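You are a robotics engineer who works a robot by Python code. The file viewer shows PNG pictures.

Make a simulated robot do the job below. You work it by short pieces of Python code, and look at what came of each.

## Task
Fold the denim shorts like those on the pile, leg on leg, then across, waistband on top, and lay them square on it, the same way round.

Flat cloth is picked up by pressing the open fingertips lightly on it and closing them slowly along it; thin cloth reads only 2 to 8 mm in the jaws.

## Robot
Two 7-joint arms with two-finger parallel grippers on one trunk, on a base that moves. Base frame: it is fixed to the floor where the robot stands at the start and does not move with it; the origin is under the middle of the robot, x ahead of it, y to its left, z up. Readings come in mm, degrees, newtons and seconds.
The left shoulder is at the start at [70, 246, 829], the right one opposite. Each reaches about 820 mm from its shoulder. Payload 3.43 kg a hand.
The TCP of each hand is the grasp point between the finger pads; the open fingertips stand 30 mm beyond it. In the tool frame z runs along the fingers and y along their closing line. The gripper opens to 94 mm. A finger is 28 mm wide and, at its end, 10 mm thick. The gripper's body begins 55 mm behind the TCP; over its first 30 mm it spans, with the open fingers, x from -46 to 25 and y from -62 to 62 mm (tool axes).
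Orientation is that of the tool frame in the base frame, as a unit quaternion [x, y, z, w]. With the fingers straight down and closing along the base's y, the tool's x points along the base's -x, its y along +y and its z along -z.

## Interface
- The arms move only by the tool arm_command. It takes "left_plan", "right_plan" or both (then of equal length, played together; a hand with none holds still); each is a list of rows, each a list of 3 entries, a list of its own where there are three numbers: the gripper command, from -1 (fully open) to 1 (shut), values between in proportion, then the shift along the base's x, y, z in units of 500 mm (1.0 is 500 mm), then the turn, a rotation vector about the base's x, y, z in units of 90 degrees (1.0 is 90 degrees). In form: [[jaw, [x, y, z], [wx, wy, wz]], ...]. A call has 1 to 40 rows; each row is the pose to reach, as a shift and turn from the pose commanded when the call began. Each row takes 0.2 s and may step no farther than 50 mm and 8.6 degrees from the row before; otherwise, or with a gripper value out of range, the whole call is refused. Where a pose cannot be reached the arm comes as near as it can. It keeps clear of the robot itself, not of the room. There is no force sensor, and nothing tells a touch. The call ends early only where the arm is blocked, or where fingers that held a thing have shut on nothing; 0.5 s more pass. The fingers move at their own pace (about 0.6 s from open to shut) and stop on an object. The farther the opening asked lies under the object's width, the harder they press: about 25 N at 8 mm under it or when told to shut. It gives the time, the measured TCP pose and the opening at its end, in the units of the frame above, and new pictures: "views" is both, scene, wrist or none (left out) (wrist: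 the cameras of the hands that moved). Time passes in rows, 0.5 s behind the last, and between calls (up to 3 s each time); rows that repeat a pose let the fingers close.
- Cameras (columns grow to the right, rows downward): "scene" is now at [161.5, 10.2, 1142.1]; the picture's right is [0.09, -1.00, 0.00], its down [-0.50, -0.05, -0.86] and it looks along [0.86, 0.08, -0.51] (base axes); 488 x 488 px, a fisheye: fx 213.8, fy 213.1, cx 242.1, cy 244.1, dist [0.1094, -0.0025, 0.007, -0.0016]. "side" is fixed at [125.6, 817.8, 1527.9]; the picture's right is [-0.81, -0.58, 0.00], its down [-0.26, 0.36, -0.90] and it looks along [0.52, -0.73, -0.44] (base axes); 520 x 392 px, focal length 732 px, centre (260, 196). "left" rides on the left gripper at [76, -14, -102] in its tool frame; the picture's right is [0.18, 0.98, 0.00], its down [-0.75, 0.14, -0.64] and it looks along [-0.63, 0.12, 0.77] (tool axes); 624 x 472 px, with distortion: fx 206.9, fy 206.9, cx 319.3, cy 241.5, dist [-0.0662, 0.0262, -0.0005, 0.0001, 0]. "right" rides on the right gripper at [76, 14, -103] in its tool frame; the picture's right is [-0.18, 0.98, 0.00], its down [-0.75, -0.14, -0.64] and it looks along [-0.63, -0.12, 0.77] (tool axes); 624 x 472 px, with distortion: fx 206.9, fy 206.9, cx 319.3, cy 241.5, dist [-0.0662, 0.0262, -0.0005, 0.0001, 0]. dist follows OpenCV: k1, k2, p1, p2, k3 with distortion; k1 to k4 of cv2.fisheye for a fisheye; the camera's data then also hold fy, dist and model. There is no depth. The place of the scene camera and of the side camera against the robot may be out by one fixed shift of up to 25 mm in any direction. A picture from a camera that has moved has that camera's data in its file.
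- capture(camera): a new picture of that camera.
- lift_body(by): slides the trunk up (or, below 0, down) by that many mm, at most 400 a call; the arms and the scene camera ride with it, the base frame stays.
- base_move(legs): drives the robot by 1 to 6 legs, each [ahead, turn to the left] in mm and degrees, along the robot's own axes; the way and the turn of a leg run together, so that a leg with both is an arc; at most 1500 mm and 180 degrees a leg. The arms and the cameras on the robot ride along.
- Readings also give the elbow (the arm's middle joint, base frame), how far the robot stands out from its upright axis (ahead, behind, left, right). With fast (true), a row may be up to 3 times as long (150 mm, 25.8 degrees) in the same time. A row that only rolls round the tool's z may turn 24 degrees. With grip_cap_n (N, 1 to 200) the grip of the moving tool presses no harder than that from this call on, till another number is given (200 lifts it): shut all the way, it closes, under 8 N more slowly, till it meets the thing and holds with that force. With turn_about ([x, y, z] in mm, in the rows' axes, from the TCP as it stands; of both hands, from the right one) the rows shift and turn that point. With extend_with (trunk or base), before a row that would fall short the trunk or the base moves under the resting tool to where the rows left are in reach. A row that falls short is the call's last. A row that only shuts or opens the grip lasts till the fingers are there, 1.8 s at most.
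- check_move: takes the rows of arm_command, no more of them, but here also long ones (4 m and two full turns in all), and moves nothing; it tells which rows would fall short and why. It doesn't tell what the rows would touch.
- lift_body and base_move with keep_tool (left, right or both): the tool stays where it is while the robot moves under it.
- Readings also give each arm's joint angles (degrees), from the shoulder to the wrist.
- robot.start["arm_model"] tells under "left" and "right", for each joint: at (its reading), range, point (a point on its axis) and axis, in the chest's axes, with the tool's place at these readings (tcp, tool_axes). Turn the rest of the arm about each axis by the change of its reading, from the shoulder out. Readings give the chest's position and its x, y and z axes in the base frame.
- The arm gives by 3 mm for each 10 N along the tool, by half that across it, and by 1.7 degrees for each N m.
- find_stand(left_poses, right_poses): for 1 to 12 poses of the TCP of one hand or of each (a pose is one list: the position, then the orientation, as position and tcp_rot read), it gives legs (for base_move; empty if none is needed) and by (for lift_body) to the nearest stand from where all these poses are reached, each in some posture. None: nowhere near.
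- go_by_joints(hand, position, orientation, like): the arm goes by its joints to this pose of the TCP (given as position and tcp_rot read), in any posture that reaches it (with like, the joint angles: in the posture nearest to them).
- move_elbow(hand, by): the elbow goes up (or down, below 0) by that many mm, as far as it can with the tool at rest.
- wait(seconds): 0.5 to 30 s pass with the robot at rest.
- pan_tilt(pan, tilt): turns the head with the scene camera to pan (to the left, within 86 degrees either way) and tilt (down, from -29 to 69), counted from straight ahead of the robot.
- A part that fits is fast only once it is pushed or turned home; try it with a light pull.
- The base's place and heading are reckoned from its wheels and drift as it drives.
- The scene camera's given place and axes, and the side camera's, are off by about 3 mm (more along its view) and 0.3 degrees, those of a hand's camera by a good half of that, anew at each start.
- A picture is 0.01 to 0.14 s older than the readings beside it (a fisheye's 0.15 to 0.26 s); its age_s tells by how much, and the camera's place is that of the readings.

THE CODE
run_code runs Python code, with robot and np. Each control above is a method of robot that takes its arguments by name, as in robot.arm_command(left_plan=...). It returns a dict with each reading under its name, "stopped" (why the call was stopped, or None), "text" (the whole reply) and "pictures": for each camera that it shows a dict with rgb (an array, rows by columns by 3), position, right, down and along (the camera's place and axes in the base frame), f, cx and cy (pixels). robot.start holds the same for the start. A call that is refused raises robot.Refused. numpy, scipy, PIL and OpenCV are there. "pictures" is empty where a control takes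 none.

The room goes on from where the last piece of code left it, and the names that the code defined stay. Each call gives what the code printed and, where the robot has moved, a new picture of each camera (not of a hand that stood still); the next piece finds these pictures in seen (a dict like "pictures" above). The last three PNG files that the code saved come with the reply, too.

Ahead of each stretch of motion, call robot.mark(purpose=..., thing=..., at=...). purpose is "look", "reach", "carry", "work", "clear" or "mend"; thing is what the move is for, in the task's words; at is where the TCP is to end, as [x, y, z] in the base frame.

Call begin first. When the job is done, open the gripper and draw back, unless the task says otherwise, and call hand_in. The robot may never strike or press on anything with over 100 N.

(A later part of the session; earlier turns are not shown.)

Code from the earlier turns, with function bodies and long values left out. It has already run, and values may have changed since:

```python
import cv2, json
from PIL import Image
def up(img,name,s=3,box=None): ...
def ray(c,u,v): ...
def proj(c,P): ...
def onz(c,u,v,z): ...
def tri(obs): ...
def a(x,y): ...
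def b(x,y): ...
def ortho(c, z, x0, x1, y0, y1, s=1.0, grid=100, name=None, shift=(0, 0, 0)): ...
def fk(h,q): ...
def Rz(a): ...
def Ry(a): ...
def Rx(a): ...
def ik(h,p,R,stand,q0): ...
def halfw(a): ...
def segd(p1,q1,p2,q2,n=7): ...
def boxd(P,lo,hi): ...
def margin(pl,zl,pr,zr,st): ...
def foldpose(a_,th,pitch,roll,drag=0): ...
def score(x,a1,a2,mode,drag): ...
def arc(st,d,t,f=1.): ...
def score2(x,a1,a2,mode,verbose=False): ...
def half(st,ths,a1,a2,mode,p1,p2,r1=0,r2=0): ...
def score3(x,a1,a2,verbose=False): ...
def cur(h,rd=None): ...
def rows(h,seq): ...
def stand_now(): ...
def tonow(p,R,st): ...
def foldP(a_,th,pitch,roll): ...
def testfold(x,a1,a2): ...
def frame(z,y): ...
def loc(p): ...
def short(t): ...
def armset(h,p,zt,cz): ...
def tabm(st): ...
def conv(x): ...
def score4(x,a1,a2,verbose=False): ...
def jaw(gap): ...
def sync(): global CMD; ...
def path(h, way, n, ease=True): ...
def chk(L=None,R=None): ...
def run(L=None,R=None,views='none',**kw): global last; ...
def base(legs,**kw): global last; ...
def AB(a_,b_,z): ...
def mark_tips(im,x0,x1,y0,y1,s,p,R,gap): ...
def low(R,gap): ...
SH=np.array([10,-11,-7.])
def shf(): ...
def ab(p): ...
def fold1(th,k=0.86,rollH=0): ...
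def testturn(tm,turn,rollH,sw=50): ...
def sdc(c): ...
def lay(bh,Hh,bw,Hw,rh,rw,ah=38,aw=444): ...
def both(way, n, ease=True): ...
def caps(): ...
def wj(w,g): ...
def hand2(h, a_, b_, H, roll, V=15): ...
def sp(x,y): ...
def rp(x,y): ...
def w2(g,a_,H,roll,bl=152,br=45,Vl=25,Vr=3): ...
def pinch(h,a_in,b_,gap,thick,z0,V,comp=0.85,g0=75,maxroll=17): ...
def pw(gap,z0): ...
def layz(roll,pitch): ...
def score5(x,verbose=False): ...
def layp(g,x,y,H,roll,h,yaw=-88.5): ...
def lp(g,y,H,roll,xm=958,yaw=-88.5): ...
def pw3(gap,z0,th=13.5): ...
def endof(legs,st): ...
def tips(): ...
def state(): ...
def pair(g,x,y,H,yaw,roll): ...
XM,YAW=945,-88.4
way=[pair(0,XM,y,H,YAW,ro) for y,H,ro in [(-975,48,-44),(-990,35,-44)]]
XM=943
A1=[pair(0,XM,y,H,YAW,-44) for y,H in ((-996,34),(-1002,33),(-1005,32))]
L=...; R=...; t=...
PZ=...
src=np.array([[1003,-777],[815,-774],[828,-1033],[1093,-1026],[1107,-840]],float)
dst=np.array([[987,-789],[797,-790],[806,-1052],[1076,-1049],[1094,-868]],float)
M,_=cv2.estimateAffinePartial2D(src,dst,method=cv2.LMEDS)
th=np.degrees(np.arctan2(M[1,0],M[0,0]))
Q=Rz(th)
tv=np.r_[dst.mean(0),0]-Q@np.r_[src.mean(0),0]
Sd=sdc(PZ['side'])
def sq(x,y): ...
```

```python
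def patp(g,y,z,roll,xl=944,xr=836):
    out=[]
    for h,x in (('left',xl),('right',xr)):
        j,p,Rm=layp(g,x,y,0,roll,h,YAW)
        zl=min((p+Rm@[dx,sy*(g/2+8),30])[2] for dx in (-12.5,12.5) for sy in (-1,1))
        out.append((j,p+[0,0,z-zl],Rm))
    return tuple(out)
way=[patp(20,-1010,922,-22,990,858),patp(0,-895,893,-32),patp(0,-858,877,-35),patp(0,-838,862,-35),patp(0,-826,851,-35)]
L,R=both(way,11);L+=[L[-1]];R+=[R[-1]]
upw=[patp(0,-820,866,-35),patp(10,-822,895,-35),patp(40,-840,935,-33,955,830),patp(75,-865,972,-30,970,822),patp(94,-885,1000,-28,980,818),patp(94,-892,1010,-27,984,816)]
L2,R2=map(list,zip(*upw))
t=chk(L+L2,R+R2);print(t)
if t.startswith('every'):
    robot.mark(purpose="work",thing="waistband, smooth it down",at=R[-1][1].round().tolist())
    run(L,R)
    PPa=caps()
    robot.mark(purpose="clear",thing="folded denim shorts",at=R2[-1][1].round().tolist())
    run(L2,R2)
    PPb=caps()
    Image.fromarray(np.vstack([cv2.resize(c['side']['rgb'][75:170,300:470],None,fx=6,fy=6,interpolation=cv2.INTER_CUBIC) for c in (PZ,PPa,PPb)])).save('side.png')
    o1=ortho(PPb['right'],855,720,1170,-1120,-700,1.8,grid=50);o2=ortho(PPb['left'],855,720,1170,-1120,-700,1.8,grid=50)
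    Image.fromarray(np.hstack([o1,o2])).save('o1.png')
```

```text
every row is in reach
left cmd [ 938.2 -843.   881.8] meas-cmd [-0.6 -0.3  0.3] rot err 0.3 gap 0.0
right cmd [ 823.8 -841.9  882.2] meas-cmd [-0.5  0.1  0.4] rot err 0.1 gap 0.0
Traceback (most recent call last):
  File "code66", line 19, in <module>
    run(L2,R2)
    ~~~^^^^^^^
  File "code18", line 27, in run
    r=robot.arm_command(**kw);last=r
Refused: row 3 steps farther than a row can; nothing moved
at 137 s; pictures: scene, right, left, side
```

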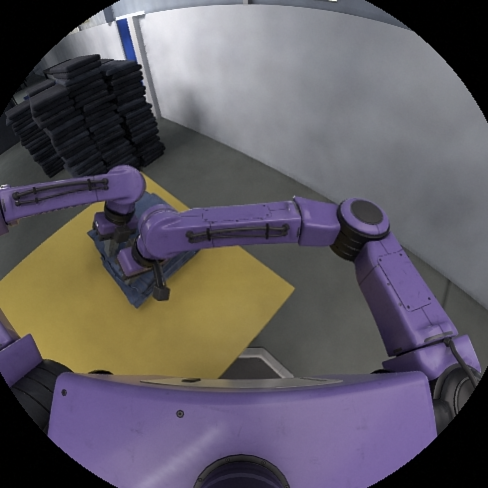

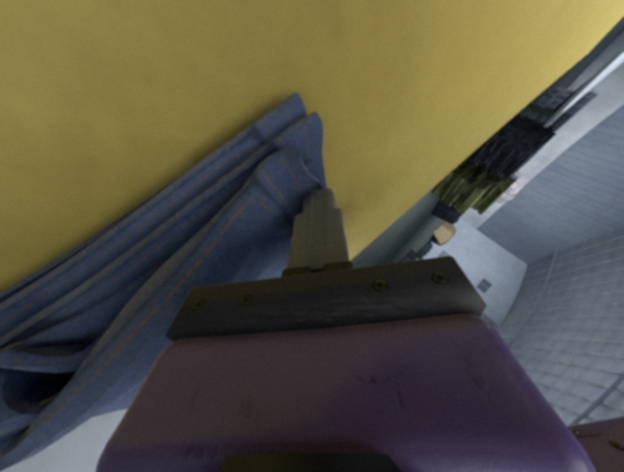

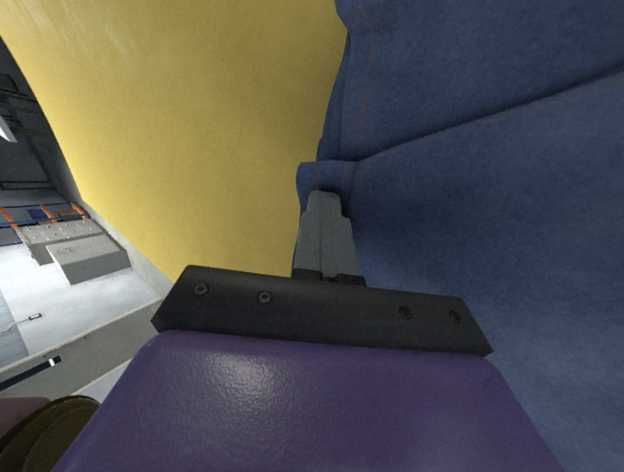

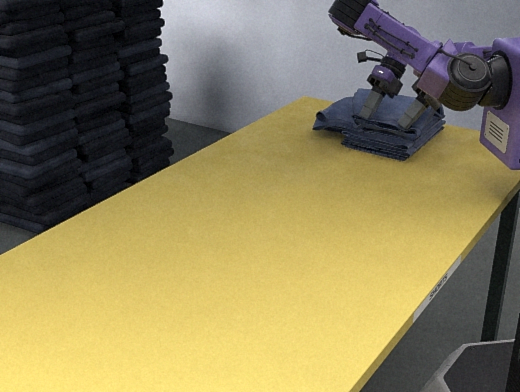

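```python
pr=patp(0,-824,847,-35)
robot.mark(purpose="work",thing="waistband, smooth it down",at=pr[1][1].round().tolist())
run([pr[0]],[pr[1]])
upw=[patp(0,-820,866,-35),patp(10,-824,900,-35),patp(50,-845,945,-32,958,828),patp(94,-892,1005,-27,984,816)]
L2,R2=both(upw,9)
t=chk(L2,R2);print(t)
if t.startswith('every'):
    robot.mark(purpose="clear",thing="folded denim shorts",at=R2[-1][1].round().tolist())
    run(L2,R2)
    PPb=caps()
    Image.fromarray(np.vstack([cv2.resize(c['side']['rgb'][75:170,300:470],None,fx=6,fy=6,interpolation=cv2.INTER_CUBIC) for c in (PZ,PPb)])).save('side.png')
    o1=ortho(PPb['right'],850,720,1170,-1120,-700,1.8,grid=50);o2=ortho(PPb['left'],850,720,1170,-1120,-700,1.8,grid=50)
    Image.fromarray(np.hstack([o1,o2])).save('o1.png')
    ortho(PPb['scene'],848,720,1170,-1120,-700,1.8,shift=SH,grid=50,name='o2.png')
```

```text
left cmd [ 938.2 -841.   877.8] meas-cmd [-0.6 -0.6  0.9] rot err 0.3 gap 0.0
right cmd [ 823.8 -839.9  878.2] meas-cmd [-0.6  0.3  0. ] rot err 0.1 gap 0.0
every row is in reach
left cmd [ 978.1 -905.5 1058.4] meas-cmd [ 0.1 -0.2  0.6] rot err 0.2 gap 93.9
right cmd [ 803.7 -904.7 1058.9] meas-cmd [-0.7 -0.2  0.4] rot err 0.3 gap 93.9
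at 140 s; pictures: scene, right, left, side, side.png, o1.png, o2.png
```

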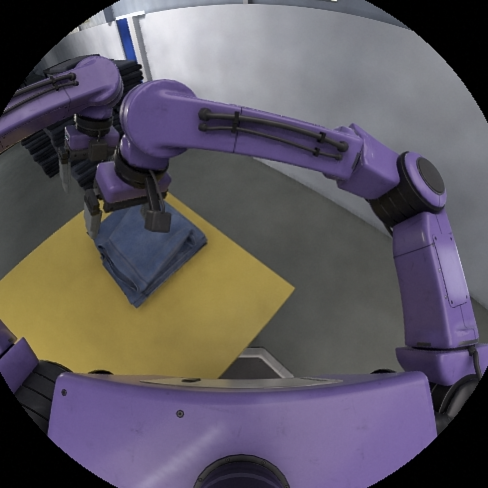

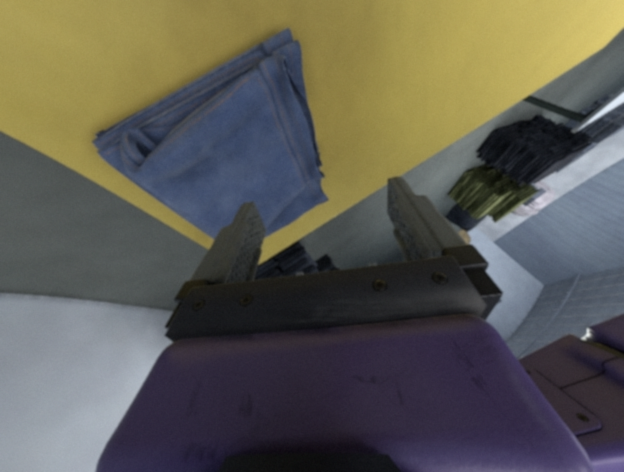

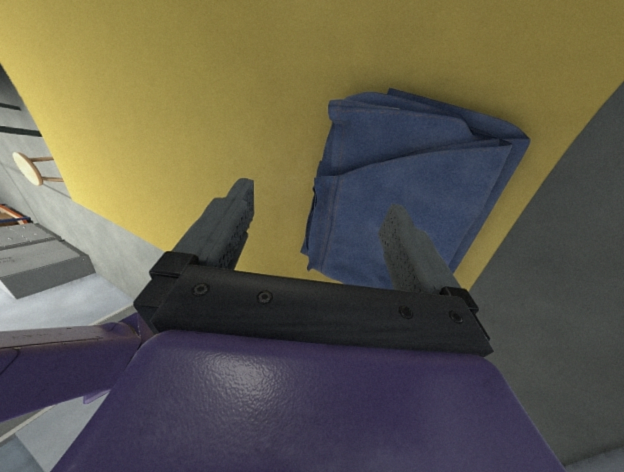

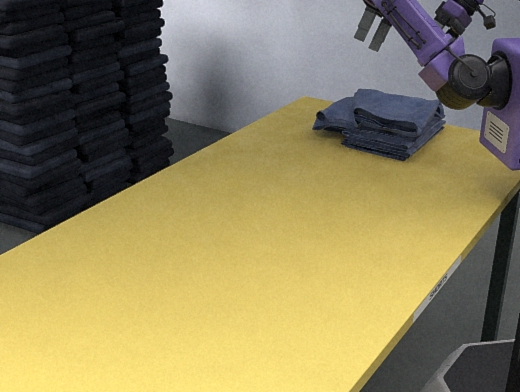

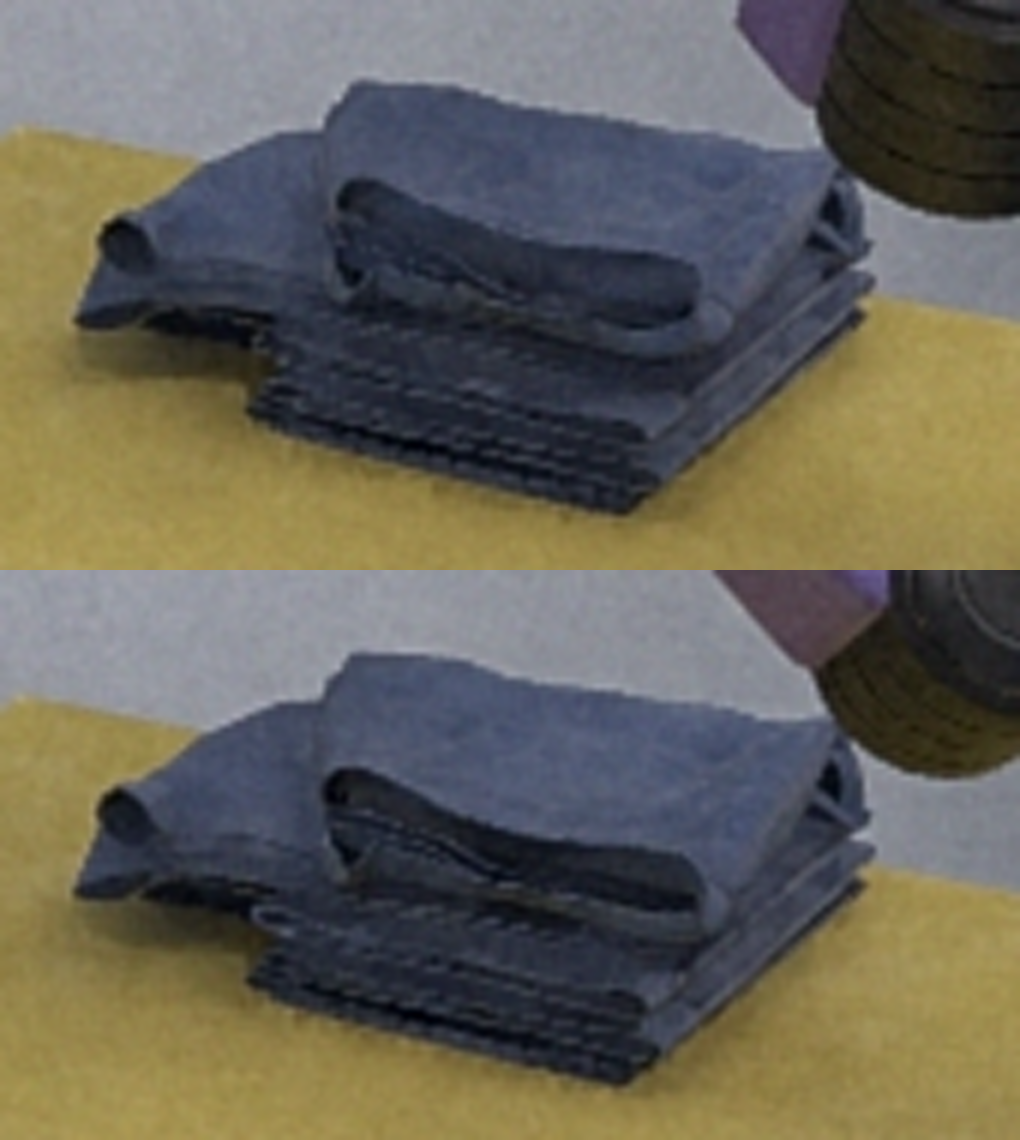

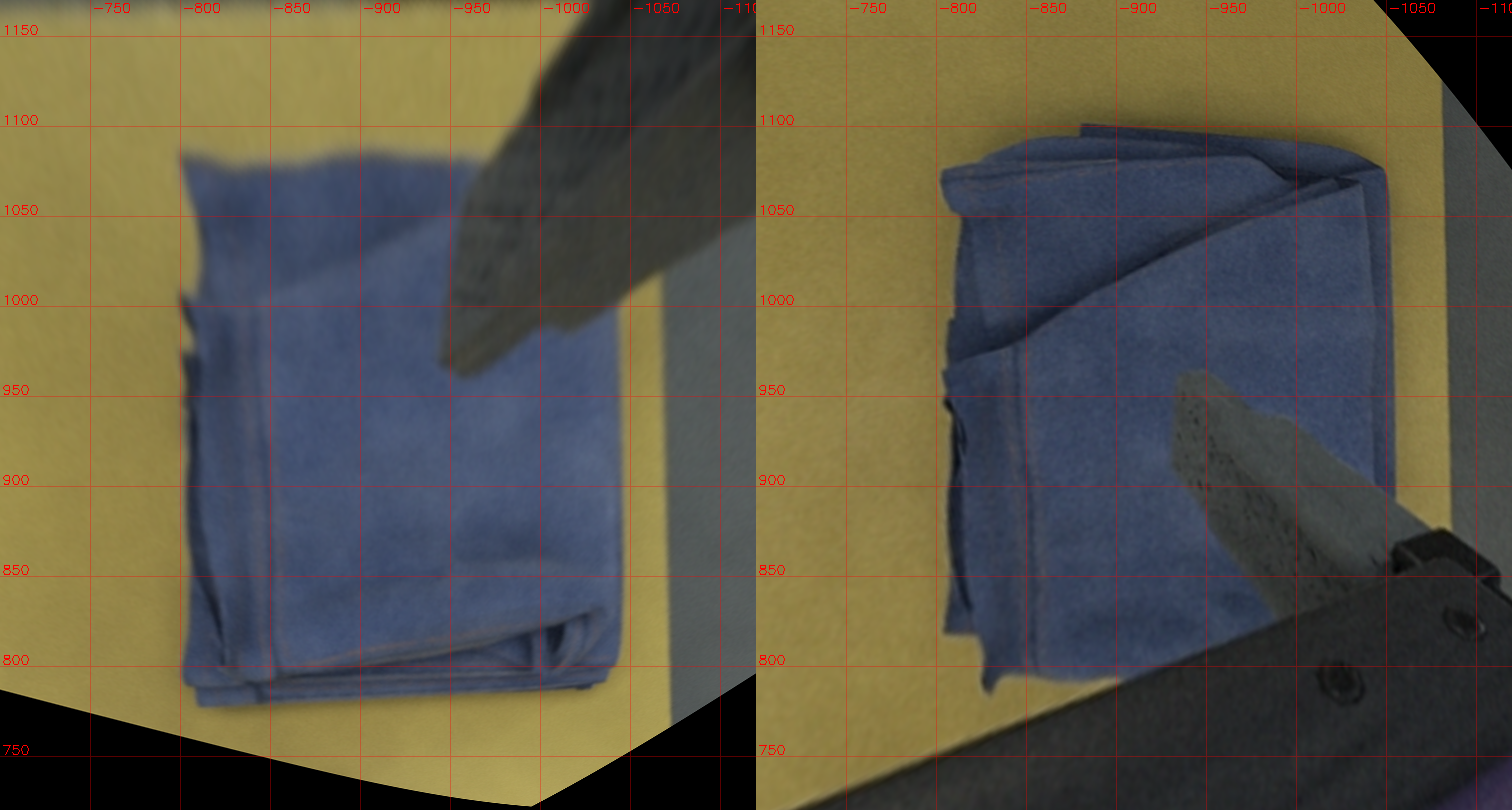

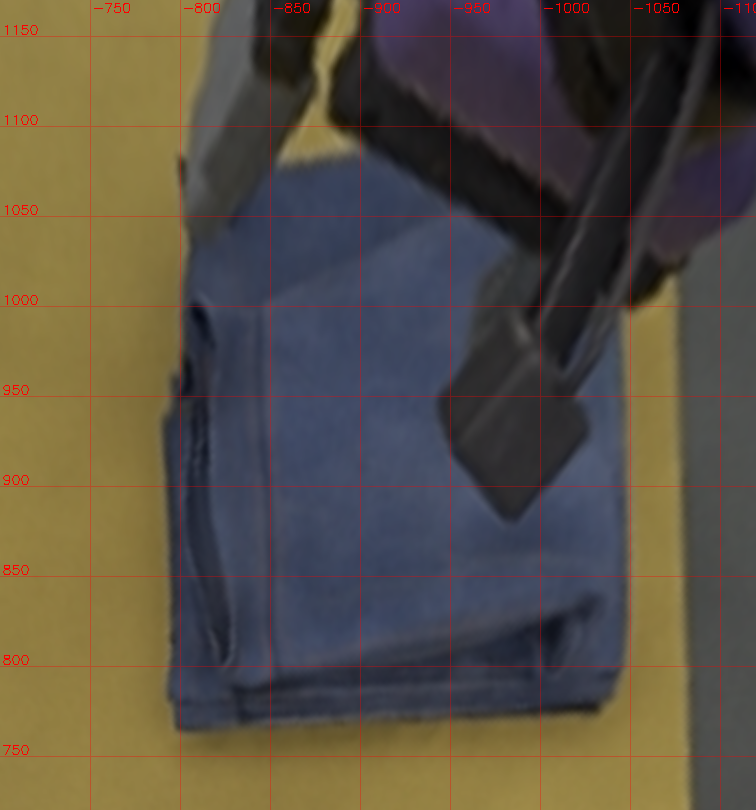

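Request:
hand_in()

```text
Handed in.
```

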